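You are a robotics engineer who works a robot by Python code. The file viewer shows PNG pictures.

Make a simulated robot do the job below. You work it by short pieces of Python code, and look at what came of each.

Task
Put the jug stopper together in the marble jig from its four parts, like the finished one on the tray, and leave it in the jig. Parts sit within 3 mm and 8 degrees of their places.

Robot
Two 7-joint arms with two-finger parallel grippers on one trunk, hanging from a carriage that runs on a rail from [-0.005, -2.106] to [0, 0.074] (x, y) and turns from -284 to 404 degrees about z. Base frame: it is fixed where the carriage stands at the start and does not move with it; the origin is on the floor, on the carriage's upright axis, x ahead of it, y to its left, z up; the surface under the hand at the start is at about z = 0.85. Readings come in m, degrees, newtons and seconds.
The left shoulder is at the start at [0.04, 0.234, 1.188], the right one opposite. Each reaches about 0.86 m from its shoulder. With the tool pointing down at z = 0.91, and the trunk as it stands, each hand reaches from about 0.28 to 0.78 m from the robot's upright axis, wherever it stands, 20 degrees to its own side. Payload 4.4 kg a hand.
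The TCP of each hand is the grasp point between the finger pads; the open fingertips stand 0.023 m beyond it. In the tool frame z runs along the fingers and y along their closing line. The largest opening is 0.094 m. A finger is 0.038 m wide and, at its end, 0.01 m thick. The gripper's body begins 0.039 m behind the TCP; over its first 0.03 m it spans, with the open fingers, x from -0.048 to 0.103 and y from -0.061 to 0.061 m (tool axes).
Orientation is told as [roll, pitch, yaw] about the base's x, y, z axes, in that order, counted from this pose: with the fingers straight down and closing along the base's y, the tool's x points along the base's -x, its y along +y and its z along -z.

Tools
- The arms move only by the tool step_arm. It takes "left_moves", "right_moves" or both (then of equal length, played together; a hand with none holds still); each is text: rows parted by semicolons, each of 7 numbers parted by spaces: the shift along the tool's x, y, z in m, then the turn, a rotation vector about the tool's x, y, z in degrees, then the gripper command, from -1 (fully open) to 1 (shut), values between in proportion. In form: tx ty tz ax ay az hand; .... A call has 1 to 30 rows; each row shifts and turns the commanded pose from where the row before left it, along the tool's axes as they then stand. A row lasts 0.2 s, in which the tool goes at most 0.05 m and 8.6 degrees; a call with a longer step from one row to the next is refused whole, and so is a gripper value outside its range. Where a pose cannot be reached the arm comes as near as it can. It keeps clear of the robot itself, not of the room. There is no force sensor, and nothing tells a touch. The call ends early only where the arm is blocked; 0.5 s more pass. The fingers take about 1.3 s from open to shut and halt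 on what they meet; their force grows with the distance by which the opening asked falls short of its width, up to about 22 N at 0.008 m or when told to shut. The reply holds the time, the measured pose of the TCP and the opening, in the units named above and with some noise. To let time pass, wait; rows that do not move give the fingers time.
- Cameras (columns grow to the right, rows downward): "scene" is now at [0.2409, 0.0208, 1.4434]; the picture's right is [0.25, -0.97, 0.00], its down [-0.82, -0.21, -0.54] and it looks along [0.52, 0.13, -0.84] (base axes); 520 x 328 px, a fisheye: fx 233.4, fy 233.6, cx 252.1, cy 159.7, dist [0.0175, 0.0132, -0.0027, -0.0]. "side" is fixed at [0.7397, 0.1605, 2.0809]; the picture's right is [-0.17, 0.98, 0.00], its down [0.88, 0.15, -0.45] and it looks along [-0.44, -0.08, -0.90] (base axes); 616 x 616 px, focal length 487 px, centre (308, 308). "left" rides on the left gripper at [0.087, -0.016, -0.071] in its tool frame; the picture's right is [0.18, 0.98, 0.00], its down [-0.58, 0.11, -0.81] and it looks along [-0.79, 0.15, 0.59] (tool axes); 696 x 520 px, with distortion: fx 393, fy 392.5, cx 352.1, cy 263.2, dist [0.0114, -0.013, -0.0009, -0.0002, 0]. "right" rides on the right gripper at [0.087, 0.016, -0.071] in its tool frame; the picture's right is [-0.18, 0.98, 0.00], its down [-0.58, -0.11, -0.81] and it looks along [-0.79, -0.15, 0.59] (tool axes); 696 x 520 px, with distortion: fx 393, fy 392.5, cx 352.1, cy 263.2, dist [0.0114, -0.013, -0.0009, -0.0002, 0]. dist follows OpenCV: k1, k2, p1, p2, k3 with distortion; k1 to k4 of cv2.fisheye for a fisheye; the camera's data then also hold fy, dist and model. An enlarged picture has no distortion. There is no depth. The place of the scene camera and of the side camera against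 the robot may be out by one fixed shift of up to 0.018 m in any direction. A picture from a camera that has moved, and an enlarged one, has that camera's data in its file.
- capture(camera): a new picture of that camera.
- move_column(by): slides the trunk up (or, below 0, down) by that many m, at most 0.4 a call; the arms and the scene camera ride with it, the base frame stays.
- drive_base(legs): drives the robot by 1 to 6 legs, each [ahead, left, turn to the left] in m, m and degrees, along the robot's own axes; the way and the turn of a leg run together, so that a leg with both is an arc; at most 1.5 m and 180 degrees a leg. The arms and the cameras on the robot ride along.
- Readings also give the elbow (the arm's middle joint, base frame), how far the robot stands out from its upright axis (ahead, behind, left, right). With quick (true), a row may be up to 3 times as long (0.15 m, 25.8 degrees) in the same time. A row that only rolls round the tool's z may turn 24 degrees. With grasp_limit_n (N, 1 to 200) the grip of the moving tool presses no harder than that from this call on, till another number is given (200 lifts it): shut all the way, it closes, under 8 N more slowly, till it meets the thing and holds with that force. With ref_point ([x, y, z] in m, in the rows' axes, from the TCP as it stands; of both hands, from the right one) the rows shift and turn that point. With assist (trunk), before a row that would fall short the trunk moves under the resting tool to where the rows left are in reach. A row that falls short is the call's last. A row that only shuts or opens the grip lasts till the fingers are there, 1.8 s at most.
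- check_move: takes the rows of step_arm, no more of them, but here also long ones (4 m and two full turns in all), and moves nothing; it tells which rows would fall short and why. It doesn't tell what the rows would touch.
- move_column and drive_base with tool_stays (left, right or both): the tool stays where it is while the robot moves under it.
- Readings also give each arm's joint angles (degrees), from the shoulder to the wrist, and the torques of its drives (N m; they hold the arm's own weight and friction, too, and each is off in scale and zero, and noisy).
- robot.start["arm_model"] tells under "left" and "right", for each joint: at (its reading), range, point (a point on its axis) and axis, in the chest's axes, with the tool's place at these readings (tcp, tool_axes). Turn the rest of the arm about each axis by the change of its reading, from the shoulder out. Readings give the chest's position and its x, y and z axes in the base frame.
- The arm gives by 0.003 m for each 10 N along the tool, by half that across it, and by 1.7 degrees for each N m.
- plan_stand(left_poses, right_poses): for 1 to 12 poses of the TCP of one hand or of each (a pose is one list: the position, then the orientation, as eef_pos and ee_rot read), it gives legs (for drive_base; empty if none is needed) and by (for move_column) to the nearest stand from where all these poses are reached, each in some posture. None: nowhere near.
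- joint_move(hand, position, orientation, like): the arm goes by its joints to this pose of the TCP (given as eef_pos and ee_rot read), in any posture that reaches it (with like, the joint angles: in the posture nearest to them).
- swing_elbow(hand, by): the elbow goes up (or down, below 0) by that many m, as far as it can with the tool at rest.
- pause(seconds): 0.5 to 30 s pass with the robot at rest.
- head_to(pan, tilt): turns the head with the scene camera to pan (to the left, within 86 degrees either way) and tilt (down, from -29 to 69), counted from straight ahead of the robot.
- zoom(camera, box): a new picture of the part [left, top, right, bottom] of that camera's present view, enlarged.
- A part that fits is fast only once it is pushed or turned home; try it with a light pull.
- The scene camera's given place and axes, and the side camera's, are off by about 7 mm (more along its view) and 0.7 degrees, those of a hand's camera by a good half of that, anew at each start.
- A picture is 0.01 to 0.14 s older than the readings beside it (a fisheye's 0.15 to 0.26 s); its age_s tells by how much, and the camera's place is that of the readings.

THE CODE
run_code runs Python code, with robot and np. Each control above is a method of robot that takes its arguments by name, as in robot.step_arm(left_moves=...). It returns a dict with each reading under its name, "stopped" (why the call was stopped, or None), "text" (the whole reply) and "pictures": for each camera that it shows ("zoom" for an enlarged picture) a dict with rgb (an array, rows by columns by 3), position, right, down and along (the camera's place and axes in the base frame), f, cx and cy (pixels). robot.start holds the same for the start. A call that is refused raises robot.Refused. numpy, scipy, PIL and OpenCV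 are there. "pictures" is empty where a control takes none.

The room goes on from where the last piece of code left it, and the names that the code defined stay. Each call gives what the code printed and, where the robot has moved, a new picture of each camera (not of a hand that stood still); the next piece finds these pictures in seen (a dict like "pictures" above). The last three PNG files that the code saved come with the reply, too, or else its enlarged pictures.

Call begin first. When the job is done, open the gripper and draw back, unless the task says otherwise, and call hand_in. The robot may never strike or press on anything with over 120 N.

Request:
begin()

```text
The code runs in /workdir/runs/start0.
clock: 0.0
left_eef_pos: [0.5039, 0.3152, 1.1668]
left_ee_rot: [0.0, 0.0, 0.0]
left_width: 0.0943
left_joint angles: [86.6, 53.0, -62.0, 101.8, 93.3, -115.2, 49.1]
left_joint torques: [17.51, 1.4, 7.64, 0.59, -0.07, -0.02, 0.03]
left_elbow: [0.2904, 0.5143, 1.1871]
right_eef_pos: [0.4873, -0.1914, 1.1075]
right_ee_rot: [-0.1, 0.0, 0.0]
right_width: 0.094
right_joint angles: [76.2, 39.2, -58.1, 109.7, 87.2, -115.2, 66.8]
right_joint torques: [14.66, 2.58, 6.27, 4.07, -0.12, 0.17, -0.19]
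right_elbow: [0.3443, -0.4524, 1.1345]
trunk travel left (down, up): [-0.325, 0.445]
robot x, y, heading: [0.003, -0.0017, -0.2]
stands out: [0.559, 0.094, 0.598, 0.53]
chest position: [0.0005, 0.0002, 1.1873]
chest axes: [[1.0, 0.0, 0.0], [0.0, 1.0, 0.0], [0.0, 0.0, 1.0]]
head pan, tilt: [14.4, 57.5]
at 0 s; pictures: scene, right, left, side
```

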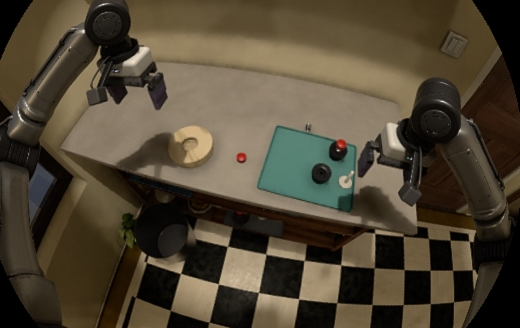

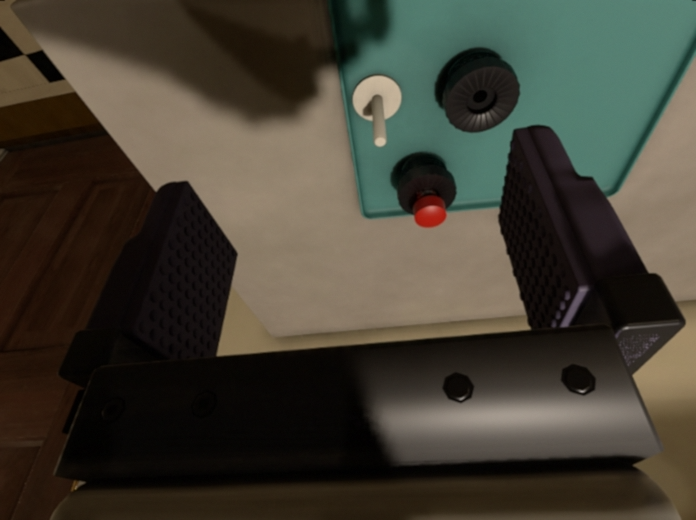

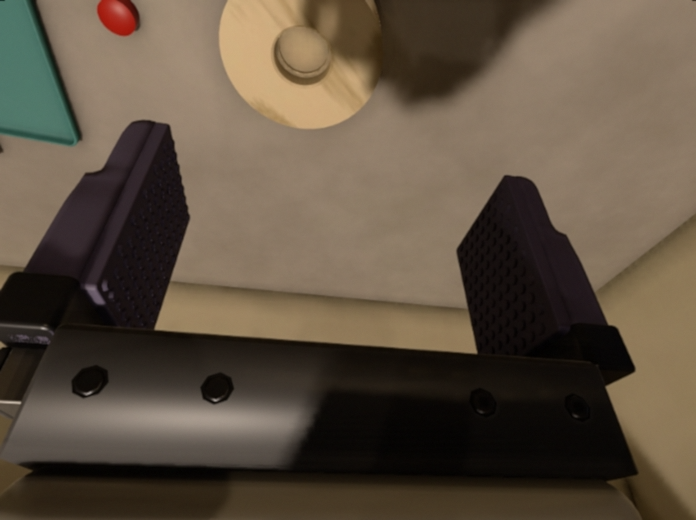

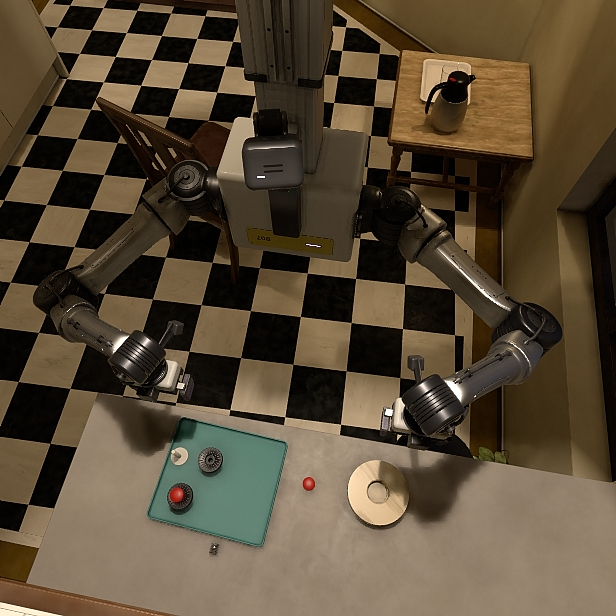

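```python
from PIL import Image
import cv2, json
print(robot.start.keys())
def save(p,name):
    Image.fromarray(p['rgb']).save(name)
r=robot.zoom(camera='side',box=[140,430,260,570]); save(r['pictures']['zoom'],'z1.png')
print({k:v for k,v in r['pictures']['zoom'].items() if k!='rgb'}, r['pictures']['zoom']['rgb'].shape)
r=robot.zoom(camera='side',box=[290,440,420,550]); save(r['pictures']['zoom'],'z2.png')
r=robot.zoom(camera='right',box=[330,30,540,240]); save(r['pictures']['zoom'],'z3.png')
print(robot.start['arm_model'])
for k,p in robot.start['pictures'].items(): print(k,{a:b for a,b in p.items() if a!='rgb'})
```

```text
dict_keys(['stopped', 'text', 'clock', 'left_eef_pos', 'left_ee_rot', 'left_width', 'left_joint angles', 'left_joint torques', 'left_elbow', 'right_eef_pos', 'right_ee_rot', 'right_width', 'right_joint angles', 'right_joint torques', 'right_elbow', 'trunk travel left (down, up)', 'robot x, y, heading', 'stands out', 'chest position', 'chest axes', 'head pan, tilt', 'pictures', 'arm_model'])
{'position': array([0.7397, 0.1605, 2.0809]), 'right': array([-0.1732,  0.9849,  0.    ]), 'down': array([ 0.8816,  0.155 , -0.4458]), 'along': array([-0.4391, -0.0772, -0.8951]), 'f': 2142.9, 'cx': 783.2, 'cy': -536.8, 'age_s': 0.068} (616, 616, 3)
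{'left': {'at': [86.62, 52.97, -62.01, 101.8, 93.33, -115.17, 49.08], 'range': [[-66.0, 170.0], [-23.0, 147.0], [-147.0, 147.0], [2.0, 144.0], [-164.0, 164.0], [-115.0, 115.0], [-172.0, 172.0]], 'point': [[0.04, 0.1614, 0.0], [0.04, 0.2344, 0.0], [0.1075, 0.324, -0.004], [0.288, 0.5167, 0.0001], [0.3729, 0.4665, 0.046], [0.5041, 0.3151, 0.1401], [0.5041, 0.3151, 0.0851]], 'axis': [[0.0, -1.0, 0.0], [0.0589, 0.0, 0.9983], [-0.6012, -0.7983, 0.0355], [0.3219, -0.2826, -0.9036], [-0.593, 0.6838, -0.4252], [-0.7555, -0.6551, 0.0001], [0.0001, 0.0, 1.0]], 'slides': [False, False, False, False, False, False, False], 'tcp': [0.5041, 0.3151, -0.0219], 'tool_axes': [[-1.0, -0.0002, 0.0001], [-0.0002, 1.0, 0.0], [-0.0001, 0.0, -1.0]]}, 'right': {'at': [76.21, 39.24, -58.09, 109.68, 87.16, -115.16, 66.78], 'range': [[-66.0, 170.0], [-23.0, 147.0], [-147.0, 147.0], [2.0, 144.0], [-164.0, 164.0], [-115.0, 115.0], [-172.0, 172.0]], 'point': [[0.04, -0.1614, 0.0], [0.04, -0.2343, 0.0], [0.1245, -0.3054, -0.0207], [0.3419, -0.4507, -0.0571], [0.408, -0.3757, -0.0142], [0.4869, -0.1915, 0.0799], [0.4869, -0.1916, 0.0249]], 'axis': [[0.0, -1.0, 0.0], [-0.2384, 0.0, -0.9712], [0.7522, -0.6326, -0.1847], [-0.1223, -0.4094, 0.9041], [0.3564, 0.8321, 0.425], [0.9191, -0.394, 0.0007], [0.0005, -0.0005, -1.0]], 'slides': [False, False, False, False, False, False, False], 'tcp': [0.487, -0.1916, -0.0821], 'tool_axes': [[-1.0, -0.0002, -0.0005], [-0.0002, 1.0, -0.0005], [0.0005, -0.0005, -1.0]]}}
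scene {'position': array([0.2409, 0.0208, 1.4434]), 'right': array([ 0.2484, -0.9687,  0.    ]), 'down': array([-0.817 , -0.2095, -0.5373]), 'along': array([ 0.5205,  0.1334, -0.8434]), 'f': 233.4, 'cx': 252.1, 'cy': 159.7, 'fy': 233.6, 'dist': array([ 0.0175,  0.0132, -0.0027, -0.    ]), 'model': 'fisheye', 'age_s': 0.179}
right {'position': array([ 0.4012, -0.1762,  1.1776]), 'right': array([ 1.831e-01,  9.830e-01, -5.000e-04]), 'down': array([ 0.5817, -0.108 ,  0.8063]), 'along': array([ 0.7926, -0.148 , -0.5916]), 'f': 393.0, 'cx': 352.1, 'cy': 263.2, 'fy': 392.5, 'dist': array([ 0.0114, -0.013 , -0.0009, -0.0002,  0.    ]), 'model': 'radial', 'age_s': 0.076}
left {'position': array([0.4174, 0.2998, 1.2358]), 'right': array([-1.847e-01,  9.828e-01,  6.000e-04]), 'down': array([0.5818, 0.1088, 0.806 ]), 'along': array([ 0.7921,  0.1492, -0.5919]), 'f': 393.0, 'cx': 352.1, 'cy': 263.2, 'fy': 392.5, 'dist': array([ 0.0114, -0.013 , -0.0009, -0.0002,  0.    ]), 'model': 'radial', 'age_s': 0.078}
side {'position': array([0.7397, 0.1605, 2.0809]), 'right': array([-0.1732,  0.9849,  0.    ]), 'down': array([ 0.8816,  0.155 , -0.4458]), 'along': array([-0.4391, -0.0772, -0.8951]), 'f': 487.0, 'cx': 308.0, 'cy': 308.0, 'age_s': 0.068}
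at 0 s; pictures: z1.png, z2.png, z3.png
```

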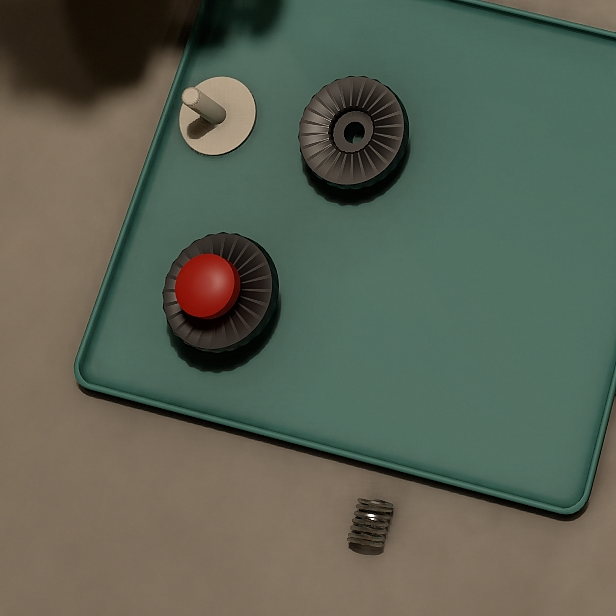

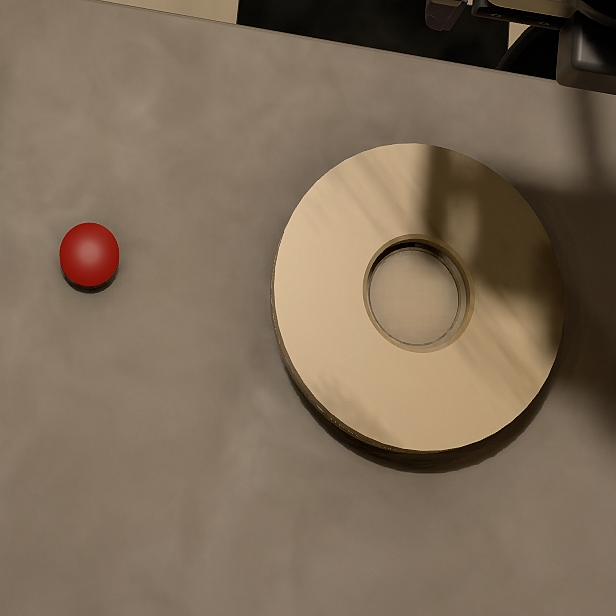

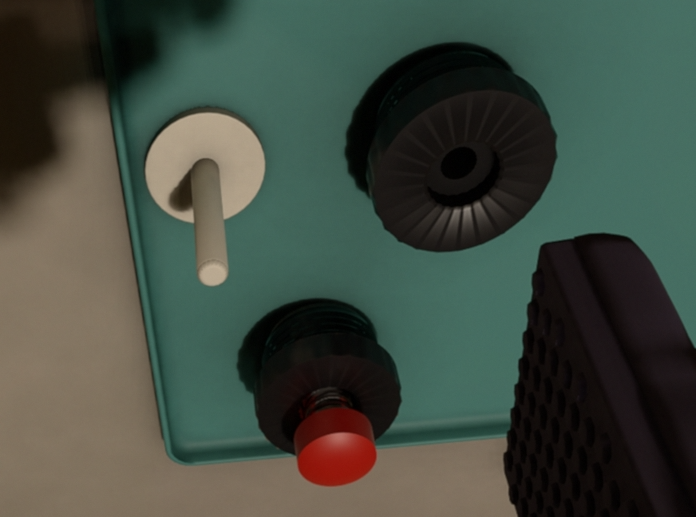

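```python
def zs(cam,box,name):
    r=robot.zoom(camera=cam,box=box); p=r['pictures']['zoom']; save(p,name); return p
a=zs('scene',[290,110,370,200],'z1.png')
b=zs('side',[190,520,240,570],'z2.png')
c=zs('scene',[160,115,260,180],'z3.png')
print({k:v for k,v in a.items() if k!='rgb'}, a['rgb'].shape)
```

```text
{'position': array([0.2409, 0.0208, 1.4434]), 'right': array([ 0.2484, -0.9687,  0.    ]), 'down': array([-0.817 , -0.2095, -0.5373]), 'along': array([ 0.5205,  0.1334, -0.8434]), 'f': 1223.1, 'cx': -181.5, 'cy': 287.7, 'age_s': 0.179} (520, 520, 3)
at 0 s; pictures: z1.png, z2.png, z3.png
```

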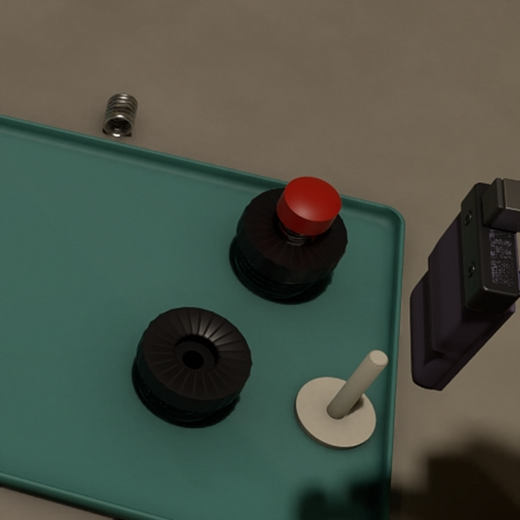

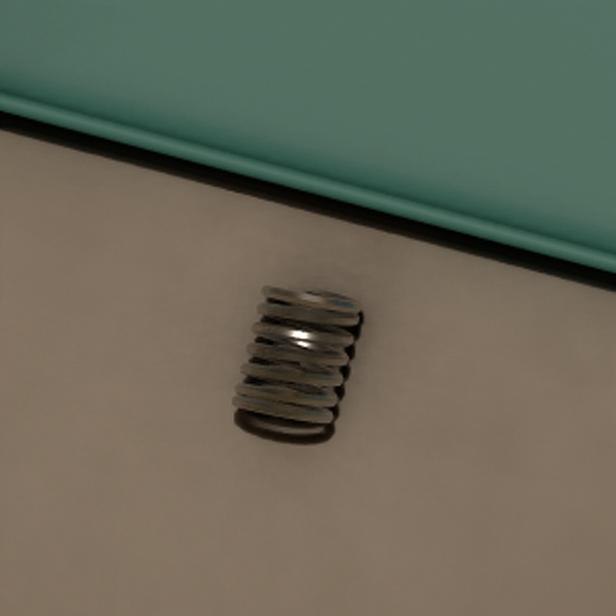

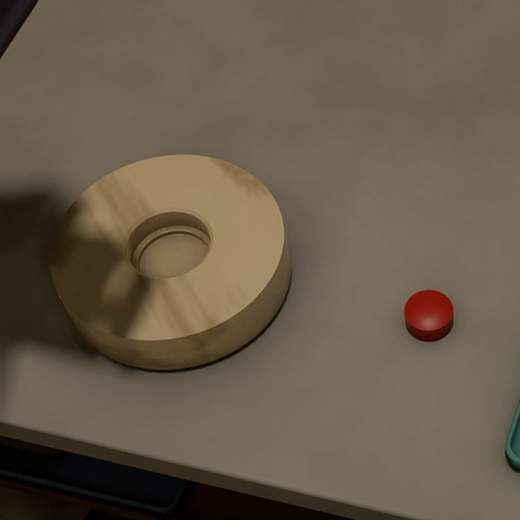

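```python
from scipy.spatial.transform import Rotation as Rot
np.set_printoptions(precision=4,suppress=True)
R0=np.diag([-1.,1,-1])
def Rm(rpy): return Rot.from_euler('xyz',rpy,degrees=True).as_matrix()@R0
def rpy_of(R): return Rot.from_matrix(R@R0.T).as_euler('xyz',degrees=True)
def ray(p,u,v):
    fx=p['f']; fy=p.get('fy',fx)
    if 'dist' in p and p['dist'] is not None:
        K=np.array([[fx,0,p['cx']],[0,fy,p['cy']],[0,0,1.]])
        pt=np.array([[[u,v]]],float)
        if p.get('model')=='fisheye': x,y=cv2.fisheye.undistortPoints(pt,K,np.array(p['dist'],float))[0,0]
        else: x,y=cv2.undistortPoints(pt,K,np.array(p['dist'],float))[0,0]
    else: x,y=(u-p['cx'])/fx,(v-p['cy'])/fy
    d=p['along']+x*p['right']+y*p['down']
    return np.array(p['position']),d/np.linalg.norm(d)
def proj(p,X):
    X=np.atleast_2d(X)-p['position']
    C=np.stack([X@p['right'],X@p['down'],X@p['along']],1)
    fx=p['f']; fy=p.get('fy',fx)
    K=np.array([[fx,0,p['cx']],[0,fy,p['cy']],[0,0,1.]])
    if 'dist' in p and p['dist'] is not None:
        if p.get('model')=='fisheye': return cv2.fisheye.projectPoints(C[None],np.zeros(3),np.zeros(3),K,np.array(p['dist'],float))[0][0]
        return cv2.projectPoints(C,np.zeros(3),np.zeros(3),K,np.array(p['dist'],float))[0][:,0]
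    return np.stack([fx*C[:,0]/C[:,2]+p['cx'],fy*C[:,1]/C[:,2]+p['cy']],1)
def onz(p,u,v,z):
    o,d=ray(p,u,v); return o+d*(z-o[2])/d[2]
def tri(rs):
    A=np.zeros((3,3));b=np.zeros(3)
    for o,d in rs:
        M=np.eye(3)-np.outer(d,d);A+=M;b+=M@o
    X=np.linalg.solve(A,b)
    return X,[float(np.linalg.norm(np.cross(X-o,d))) for o,d in rs]
S=robot.start['pictures']
sd=zs('side',[140,430,260,570],'t.png'); rz=zs('right',[330,30,540,240],'t.png'); sd2=zs('side',[290,440,420,550],'t.png')
print('stem top',tri([ray(sd,190,96),ray(rz,212,272),ray(a,379,358)]))
print('disc',tri([ray(sd,218,116),ray(rz,205,165),ray(a,336,411)]))
print('body top',tri([ray(sd,353,131),ray(rz,459,163),ray(a,196,358)]))
print('model button top',tri([ray(sd,205,285),ray(rz,337,457),ray(a,312,199)]))
print('spring',tri([ray(sd,371,523),ray(a,120,113)]))
print('button',tri([ray(sd2,89,252),ray(c,429,309)]))
print('jig top',tri([ray(sd2,418,293),ray(c,170,244)]))
import os; os.remove('t.png')
```

```text
stem top (array([ 0.5942, -0.183 ,  0.9156]), [0.0032926280485906048, 0.007211102117417907, 0.008962536019960742])
disc (array([ 0.5943, -0.1828,  0.8554]), [0.0032030442400387284, 0.0073368558170371825, 0.008895908164358247])
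body top (array([ 0.5928, -0.1009,  0.8809]), [0.0037720782819553413, 0.006199861618318542, 0.00774289319336382])
model button top (array([ 0.6834, -0.1463,  0.9195]), [0.0034127885060824463, 0.007233519746305419, 0.009175352696668687])
spring (array([ 0.7723, -0.0418,  0.8615]), [0.0053227413608121854, 0.005322741360812162])
button (array([0.5984, 0.1409, 0.8699]), [0.00335282900903935, 0.003352829009039425])
jig top (array([0.5916, 0.3006, 0.8906]), [0.002309013537696407, 0.0023090135376964325])
at 0 s; pictures: 008_zoom.png, 009_zoom.png, 010_zoom.png
```

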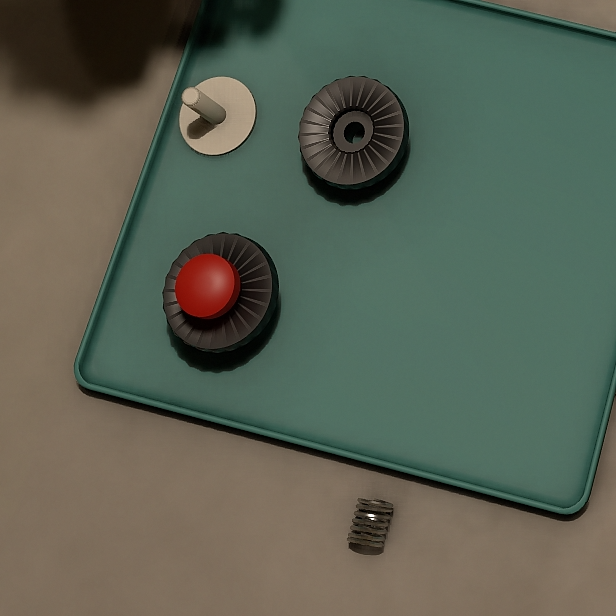

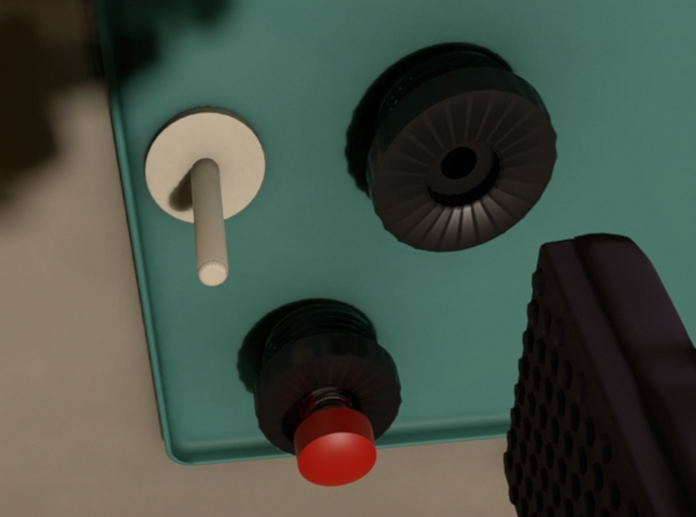

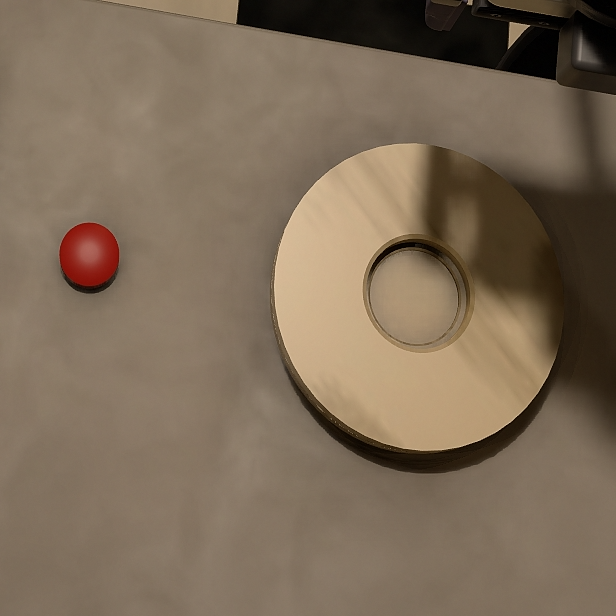

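```python
last={}
def upd(r):
    global last
    last=r; return r
for i in range(4):
    r=upd(robot.pause(seconds=0.5)); print(r['left_eef_pos'],r['left_ee_rot'],r['right_eef_pos'],r['right_ee_rot'],r['robot x, y, heading'])
print(r['text'])
print(robot.plan_stand(right_poses=[[0.594,-0.183,0.9,0,0,0],[0.592,0.30,0.93,0,0,0],[0.592,0.30,1.03,0,0,0]])['text'])
print(robot.plan_stand(right_poses=[[0.594,-0.183,0.9,0,0,0],[0.592,0.30,0.93,0,0,0],[0.592,0.30,1.03,0,0,0],[0.772,-0.042,0.875,0,0,0]])['text'])
print(robot.plan_stand(left_poses=[[0.594,-0.183,0.9,0,0,0],[0.592,0.30,0.93,0,0,0],[0.592,0.30,1.03,0,0,0]])['text'])
print(robot.plan_stand(left_poses=[[0.594,-0.183,0.9,0,0,0],[0.592,0.30,0.93,0,0,0],[0.592,0.30,1.03,0,0,0],[0.772,-0.042,0.875,0,0,0]])['text'])
```

```text
[0.5039, 0.3152, 1.1668] [0.0, 0.0, 0.0] [0.4873, -0.1915, 1.1076] [-0.1, 0.0, 0.0] [0.003, -0.0017, -0.2]
[0.5039, 0.3152, 1.1668] [0.0, 0.0, 0.0] [0.4873, -0.1914, 1.1075] [-0.1, 0.0, 0.0] [0.003, -0.0017, -0.2]
[0.5039, 0.3152, 1.1668] [0.0, 0.0, 0.0] [0.4873, -0.1914, 1.1075] [-0.1, 0.0, 0.0] [0.003, -0.0017, -0.2]
[0.5039, 0.3152, 1.1668] [0.0, 0.0, 0.0] [0.4873, -0.1914, 1.1075] [-0.1, 0.0, 0.0] [0.003, -0.0017, -0.2]
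clock: 2.0
left_eef_pos: [0.5039, 0.3152, 1.1668]
left_ee_rot: [0.0, 0.0, 0.0]
left_width: 0.0943
left_joint angles: [86.6, 53.0, -62.0, 101.8, 93.3, -115.2, 49.1]
left_joint torques: [17.53, 1.39, 7.65, 0.67, -0.04, -0.01, 0.01]
left_elbow: [0.2904, 0.5143, 1.1871]
right_eef_pos: [0.4873, -0.1914, 1.1075]
right_ee_rot: [-0.1, 0.0, 0.0]
right_width: 0.094
right_joint angles: [76.2, 39.2, -58.1, 109.7, 87.2, -115.2, 66.8]
right_joint torques: [14.59, 2.76, 6.49, 4.29, -0.16, 0.2, -0.25]
right_elbow: [0.3443, -0.4524, 1.1345]
trunk travel left (down, up): [-0.325, 0.445]
robot x, y, heading: [0.003, -0.0017, -0.2]
stands out: [0.559, 0.094, 0.598, 0.53]
chest position: [0.0005, 0.0002, 1.1873]
chest axes: [[1.0, 0.0, 0.0], [0.0, 1.0, 0.0], [0.0, 0.0, 1.0]]
head pan, tilt: [14.4, 57.5]
legs: [[0.0, 0.0, 60.0]]
by: 0.0
legs: [[0.0, 0.0, 60.0]]
by: 0.0
legs: [[-0.0004, -0.1523, 0.0], [0.0, 0.0, -15.0]]
by: 0.0
legs: [[0.0, 0.0, -60.0]]
by: -0.1
at 2 s; pictures: scene, side
```

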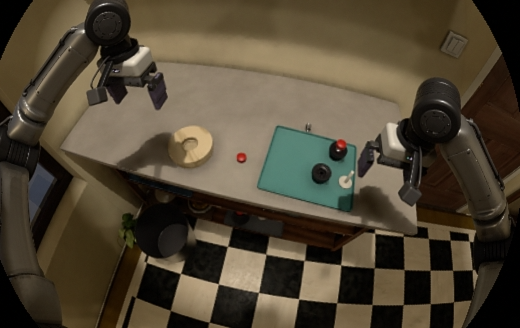

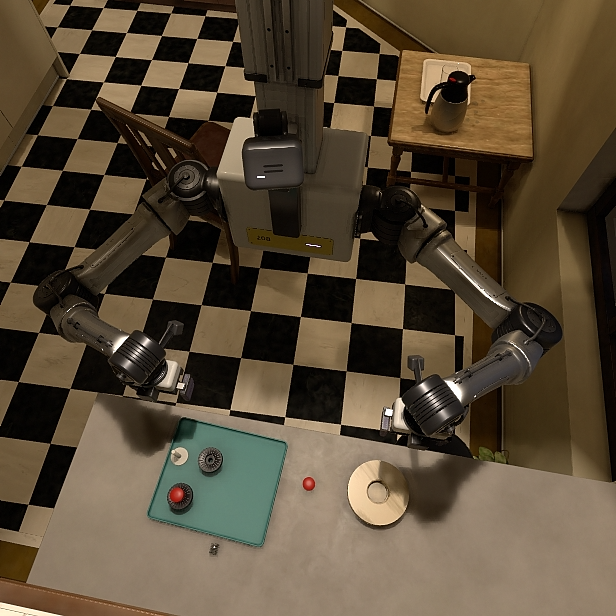

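```python
s=S['side']
for nm,(u,v,z) in dict(wall1=(476,420,0),wall2=(476,220,0),wall3=(501,440,0.1),cf1=(97,393,0.85),cf2=(616,481,0.85),cb=(27,583,0.85),cb2=(200,612,.85),chair=(100,98,0.9),chair2=(230,220,0.9),tab=(532,160,0.7),tab2=(388,143,0.7),jug=(458,80,0.9)).items():
    print(nm,onz(s,u,v,z))
s=S['scene']
for nm,(u,v,z) in dict(a=(62,148,.85),b=(165,62,.85),c=(398,102,.85),d=(417,234,.85)).items(): print(nm,onz(s,u,v,z))
p=zs('side',[360,260,616,516],'z1.png')
p=zs('side',[110,300,230,420],'z2.png')
p=zs('scene',[70,0,190,120],'z3.png')
```

```text
wall1 [0.1221 0.7825 0.    ]
wall2 [-0.9417  0.7597  0.    ]
wall3 [0.2156 0.8529 0.1   ]
cf1 [ 0.4738 -0.4428  0.85  ]
cf2 [0.4646 0.8624 0.85  ]
cb [ 0.91   -0.4384  0.85  ]
cb2 [ 0.8967 -0.0481  0.85  ]
chair [-0.5125 -0.7883  0.9   ]
chair2 [-0.0876 -0.2207  0.9   ]
tab [-0.6904  0.7581  0.7   ]
tab2 [-0.6824  0.22    0.7   ]
jug [-0.8176  0.4247  0.9   ]
a [0.4723 0.863  0.85  ]
b [1.0374 0.6526 0.85  ]
c [ 1.0489 -0.4216  0.85  ]
d [ 0.4751 -0.4266  0.85  ]
at 2 s; pictures: z1.png, z2.png, z3.png
```

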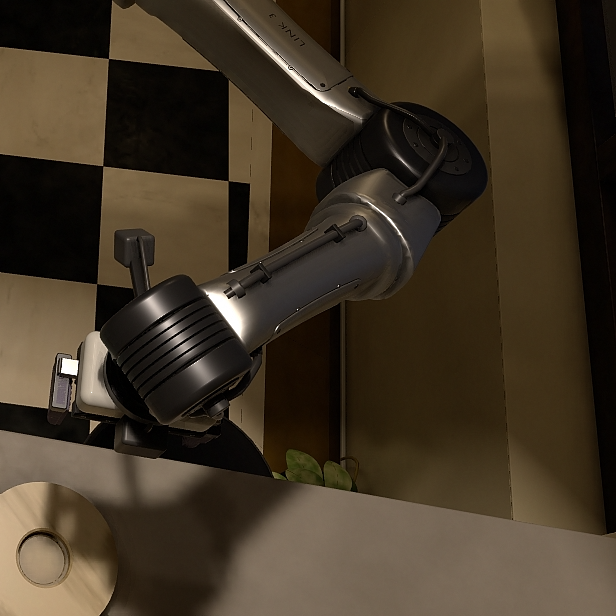

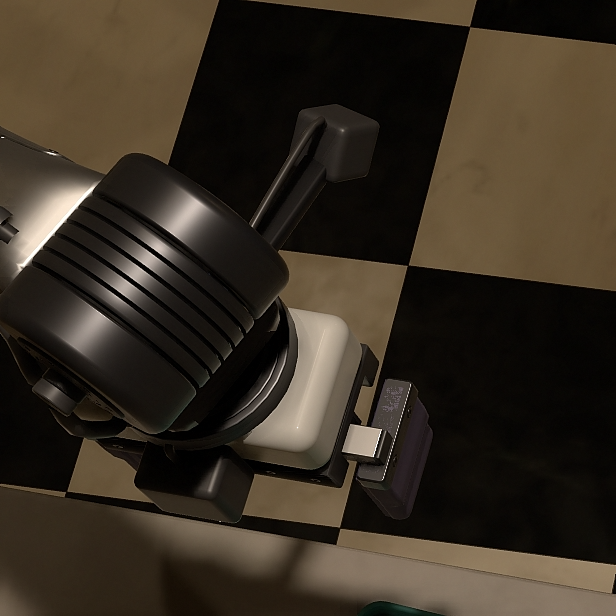

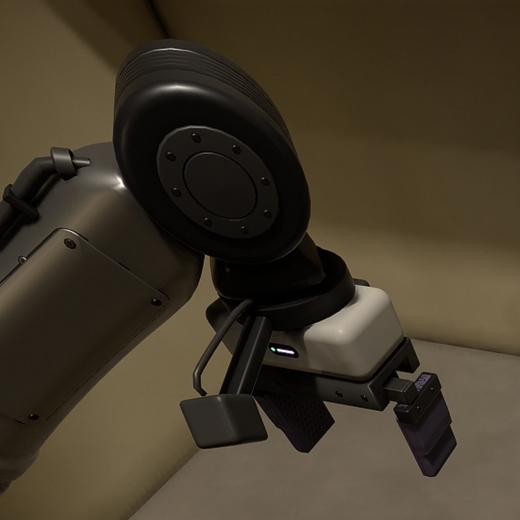

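```python
def pose(h,r=None):
    r=r or last
    return np.array(r[h+'_eef_pos'],float),Rm(r[h+'_ee_rot'])
grip={'left':-1.,'right':-1.}
def mkrows(p0,Ra,wps,g,step=0.03,astep=6.):
    rows=[]
    for wp in wps:
        p1,Rb=np.array(wp[0],float),wp[1]
        rv=Rot.from_matrix(Ra.T@Rb).as_rotvec()
        n=max(1,int(np.ceil(np.linalg.norm(p1-p0)/step-1e-9)),int(np.ceil(np.degrees(np.linalg.norm(rv))/astep-1e-9)))
        dR=Rot.from_rotvec(rv/n).as_matrix(); dp=(p1-p0)/n; Rc=Ra.copy()
        for i in range(n):
            rows.append(list(Rc.T@dp)+list(np.degrees(rv/n))+[g]); Rc=Rc@dR
        p0,Ra=p1,Rb
    return rows
def txt(rows): return '; '.join(' '.join('%.5f'%x for x in r) for r in rows)
def check(h,wps):
    p0,Ra=pose(h)
    rows=mkrows(p0,Ra,wps,grip[h],step=0.3,astep=45)
    return robot.check_move(**{h+'_moves':txt(rows)})['text']
def show(h):
    print(h,last[h+'_eef_pos'],last[h+'_ee_rot'],'w',last[h+'_width'],'q',last[h+'_joint angles'],'elb',last[h+'_elbow'],'chest',last['chest position'][2],'stopped',last['stopped'])
def go(h,wps,step=0.03,astep=6.,quiet=False,**kw):
    p0,Ra=pose(h)
    rows=mkrows(p0,Ra,wps,grip[h],step,astep)
    for i in range(0,len(rows),30):
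        r=upd(robot.step_arm(**{h+'_moves':txt(rows[i:i+30])},**kw))
        if r['stopped']: print('STOPPED',r['stopped']); break
    p,R=pose(h)
    if not quiet:
        show(h); print('  err mm',(p-np.array(wps[-1][0]))*1000,'deg',np.degrees(Rot.from_matrix(R@wps[-1][1].T).as_rotvec()))
    return r
r=upd(robot.drive_base(legs=[[0,0,30]])); print(r['text'])
```

```text
clock: 4.0
left_eef_pos: [0.2844, 0.5221, 1.1657]
left_ee_rot: [0.0, -0.1, 29.5]
left_width: 0.0943
left_joint angles: [86.6, 53.0, -62.0, 101.8, 93.3, -115.1, 49.1]
left_joint torques: [17.84, 1.15, 7.43, 0.18, -0.1, -0.14, 0.05]
left_elbow: [-0.0021, 0.5924, 1.1859]
right_eef_pos: [0.5188, 0.0726, 1.1069]
right_ee_rot: [-0.1, 0.0, 29.5]
right_width: 0.094
right_joint angles: [76.2, 39.2, -58.1, 109.7, 87.2, -115.2, 66.8]
right_joint torques: [13.49, 3.14, 6.63, 4.26, -0.14, 0.29, -0.17]
right_elbow: [0.5176, -0.2235, 1.1284]
trunk travel left (down, up): [-0.325, 0.445]
robot x, y, heading: [-0.0013, -0.0025, 29.2]
stands out: [0.559, 0.094, 0.597, 0.531]
chest position: [0.0007, -0.0001, 1.1873]
chest axes: [[0.8705, 0.4922, 0.0], [-0.4922, 0.8705, -0.0003], [-0.0002, 0.0003, 1.0]]
head pan, tilt: [14.4, 57.5]
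at 4 s; pictures: scene, right, left, side
```

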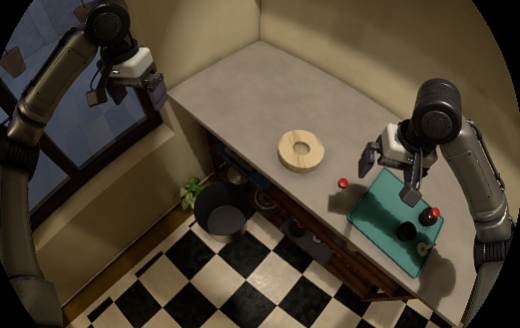

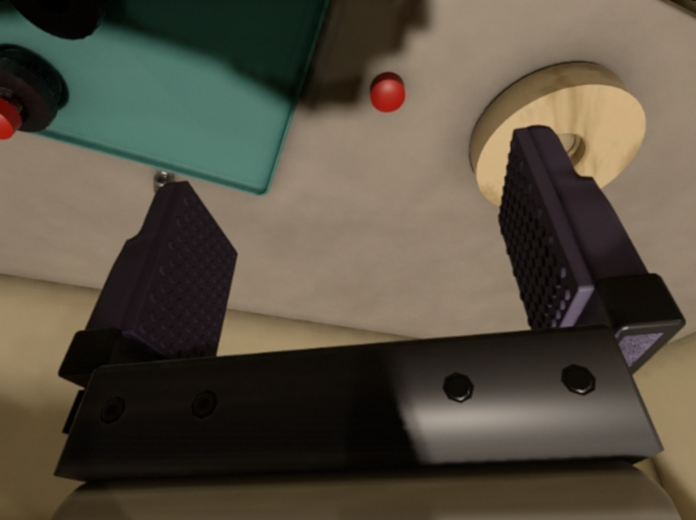

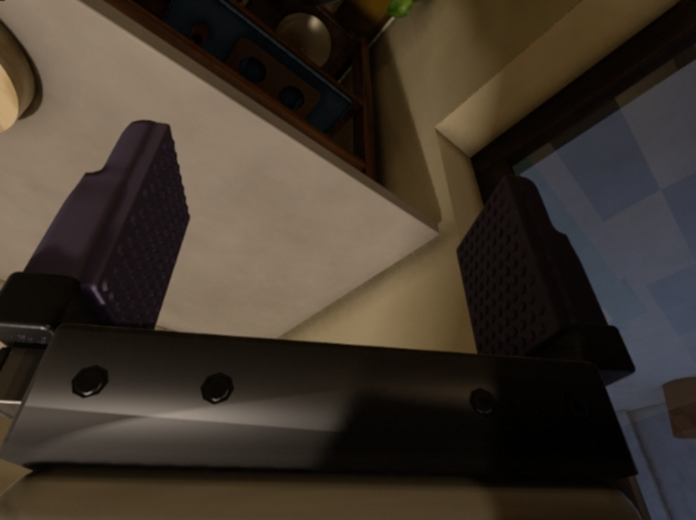

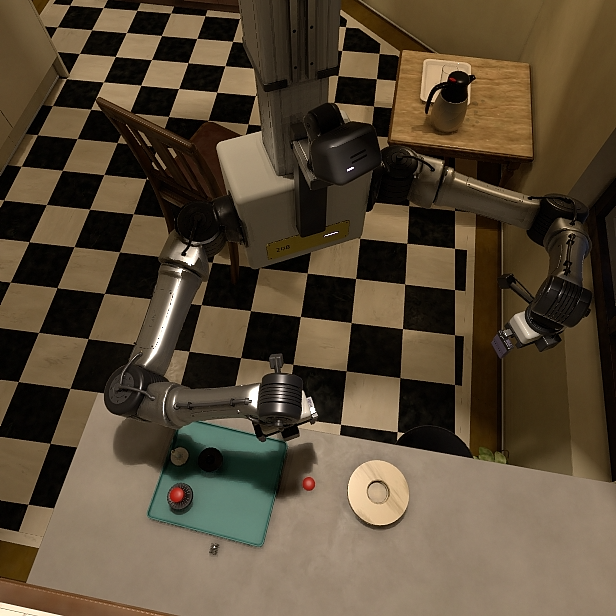

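```python
upd(robot.head_to(pan=-20,tilt=57))
def lookpose(T,yaw,z,back=0.046,h='right'):
    R=Rm([0,0,yaw]); f=-R[:,0]; l=R[:,1]
    p=np.array([T[0],T[1],z])-f*back+l*(0.008 if h=='right' else -0.008)
    return p,R
views={}
def cap(h,name):
    r=robot.capture(camera=h); p=r['pictures'][h]
    p=dict(p); p['tcp'],p['R']=pose(h); p['hand']=h; views[name]=p; return p
T=[0.61,-0.14]
for y in [0,-60,60,120,180]:
    print(y,check('right',[lookpose(T,y,1.0)]))
go('right',[(np.array([0.55,-0.05,1.06]),Rm([0,0,10])),lookpose(T,0,1.0)])
p=cap('right','a0')
```

```text
0 every row is in reach
-60 every row is in reach
60 every row is in reach
120 every row is in reach
180 every row is in reach
right [0.5642, -0.1332, 1.0026] [0.2, -0.1, 0.0] w 0.094 q [71.6, 75.1, -73.4, 117.8, 85.3, -90.9, 71.4] elb [0.4308, -0.4326, 1.1619] chest 1.1919 stopped None
  err mm [ 0.2 -1.2  2.6] deg [ 0.2    -0.1     0.0002]
at 8 s; pictures: scene, right, side
```

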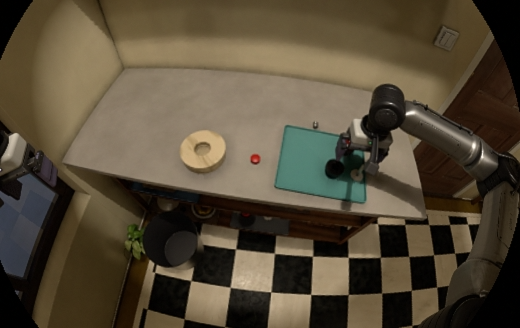

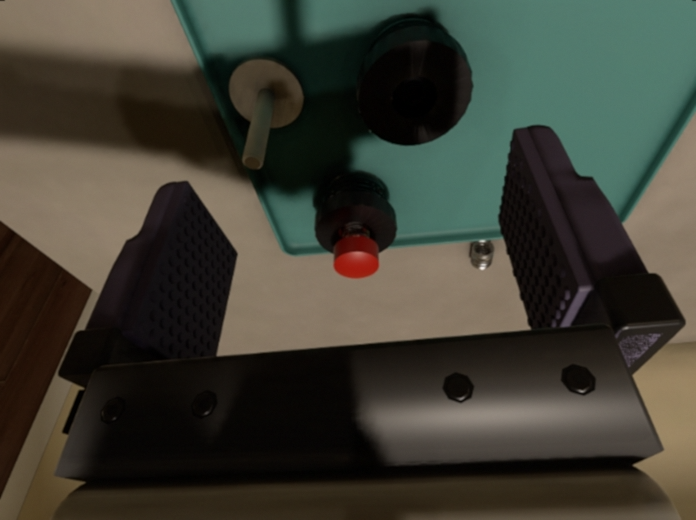

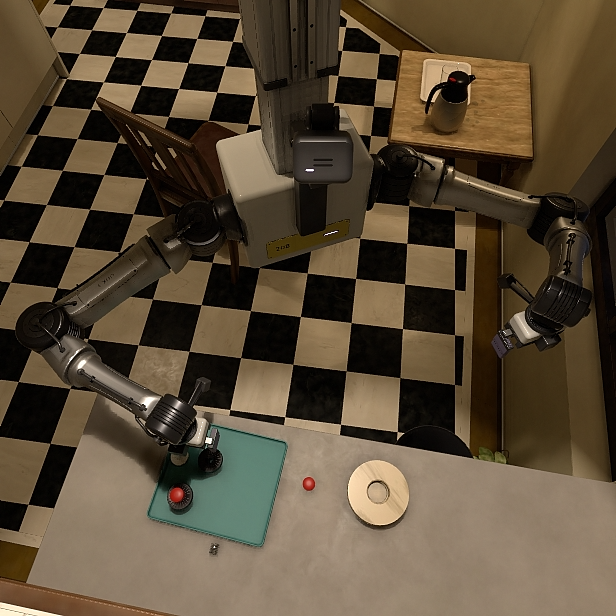

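```python
def zoomat(cam,X,half,name,base=None):
    if base is None: base=robot.capture(camera=cam)['pictures'][cam]
    u,v=proj(base,np.array(X))[0]
    H,W=base['rgb'].shape[:2]
    hw=half*W/H if cam in('left','right') else half
    u=min(max(u,hw),W-hw); v=min(max(v,half),H-half)
    p=dict(robot.zoom(camera=cam,box=[int(round(u-hw)),int(round(v-half)),int(round(u+hw)),int(round(v+half))])['pictures']['zoom'])
    if cam in('left','right'):
        p['tcp'],p['R']=pose(cam); p['hand']=cam
    views[name]=p; return p
def sheet(names,fn,cols=2,gamma=0.7,scale=1.0):
    ims=[]
    for n in names:
        im=views[n]['rgb'] if isinstance(n,str) else n
        im=(255*(im/255.)**gamma).astype(np.uint8)
        if scale!=1: im=cv2.resize(im,None,fx=scale,fy=scale,interpolation=cv2.INTER_AREA)
        ims.append(im)
    H=max(i.shape[0] for i in ims);W=max(i.shape[1] for i in ims)
    rws=(len(ims)+cols-1)//cols
    out=np.zeros((H*rws,W*cols,3),np.uint8)
    for k,i in enumerate(ims): out[(k//cols)*H:(k//cols)*H+i.shape[0],(k%cols)*W:(k%cols)*W+i.shape[1]]=i
    Image.fromarray(out).save(fn)
def survey(n):
    b=cap('right',n)
    zoomat('right',[0.594,-0.183,0.885],75,n+'v',b)
    zoomat('right',[0.683,-0.146,0.89],75,n+'m',b)
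    zoomat('right',[0.593,-0.10,0.87],85,n+'b',b)
survey('a0')
for n,y in [('a1',-60),('a2',60),('a3',120),('a4',180)]:
    if n=='a2': go('right',[lookpose(T,0,1.0)],quiet=True)
    go('right',[lookpose(T,y,1.0)]); upd(robot.pause(seconds=0.5)); survey(n)
sheet(['a1','a2','a3','a4'],'z1.png')
sheet(['a%dv'%i for i in range(5)],'z2.png',cols=3,scale=0.7)
sheet(['a%dm'%i for i in range(5)],'z3.png',cols=3,scale=0.7)
```

```text
right [0.5955, -0.0961, 0.997] [-0.2, 0.1, -59.9] w 0.094 q [70.3, 67.1, -70.7, 109.9, 83.4, -93.6, 130.7] elb [0.4583, -0.3915, 1.1441] chest 1.1919 stopped None
  err mm [ 1.5718  0.0628 -3.    ] deg [-0.0136  0.2232  0.1002]
right [0.5806, -0.1743, 1.002] [0.1, 0.2, 59.7] w 0.094 q [66.4, 79.2, -68.1, 114.5, 85.7, -90.8, 4.2] elb [0.4124, -0.452, 1.1605] chest 1.1919 stopped None
  err mm [0.5282 1.5372 2.    ] deg [-0.1227  0.1869 -0.3002]
right [0.6278, -0.1834, 0.9988] [0.2, -0.2, 120.2] w 0.094 q [68.7, 76.4, -69.8, 104.8, 85.4, -90.8, -63.2] elb [0.4261, -0.4412, 1.1577] chest 1.192 stopped None
  err mm [ 1.7282  0.4372 -1.2   ] deg [0.0727 0.2733 0.2003]
right [0.6544, -0.1481, 0.9993] [0.0, 0.0, -179.7] w 0.094 q [75.4, 69.8, -74.9, 98.3, 85.4, -92.1, -123.0] elb [0.4501, -0.4052, 1.1532] chest 1.1843 stopped None
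  err mm [-1.6 -0.1 -0.7] deg [0.  0.  0.3]
at 22 s; pictures: scene, right, side, z1.png, z2.png, z3.png
```

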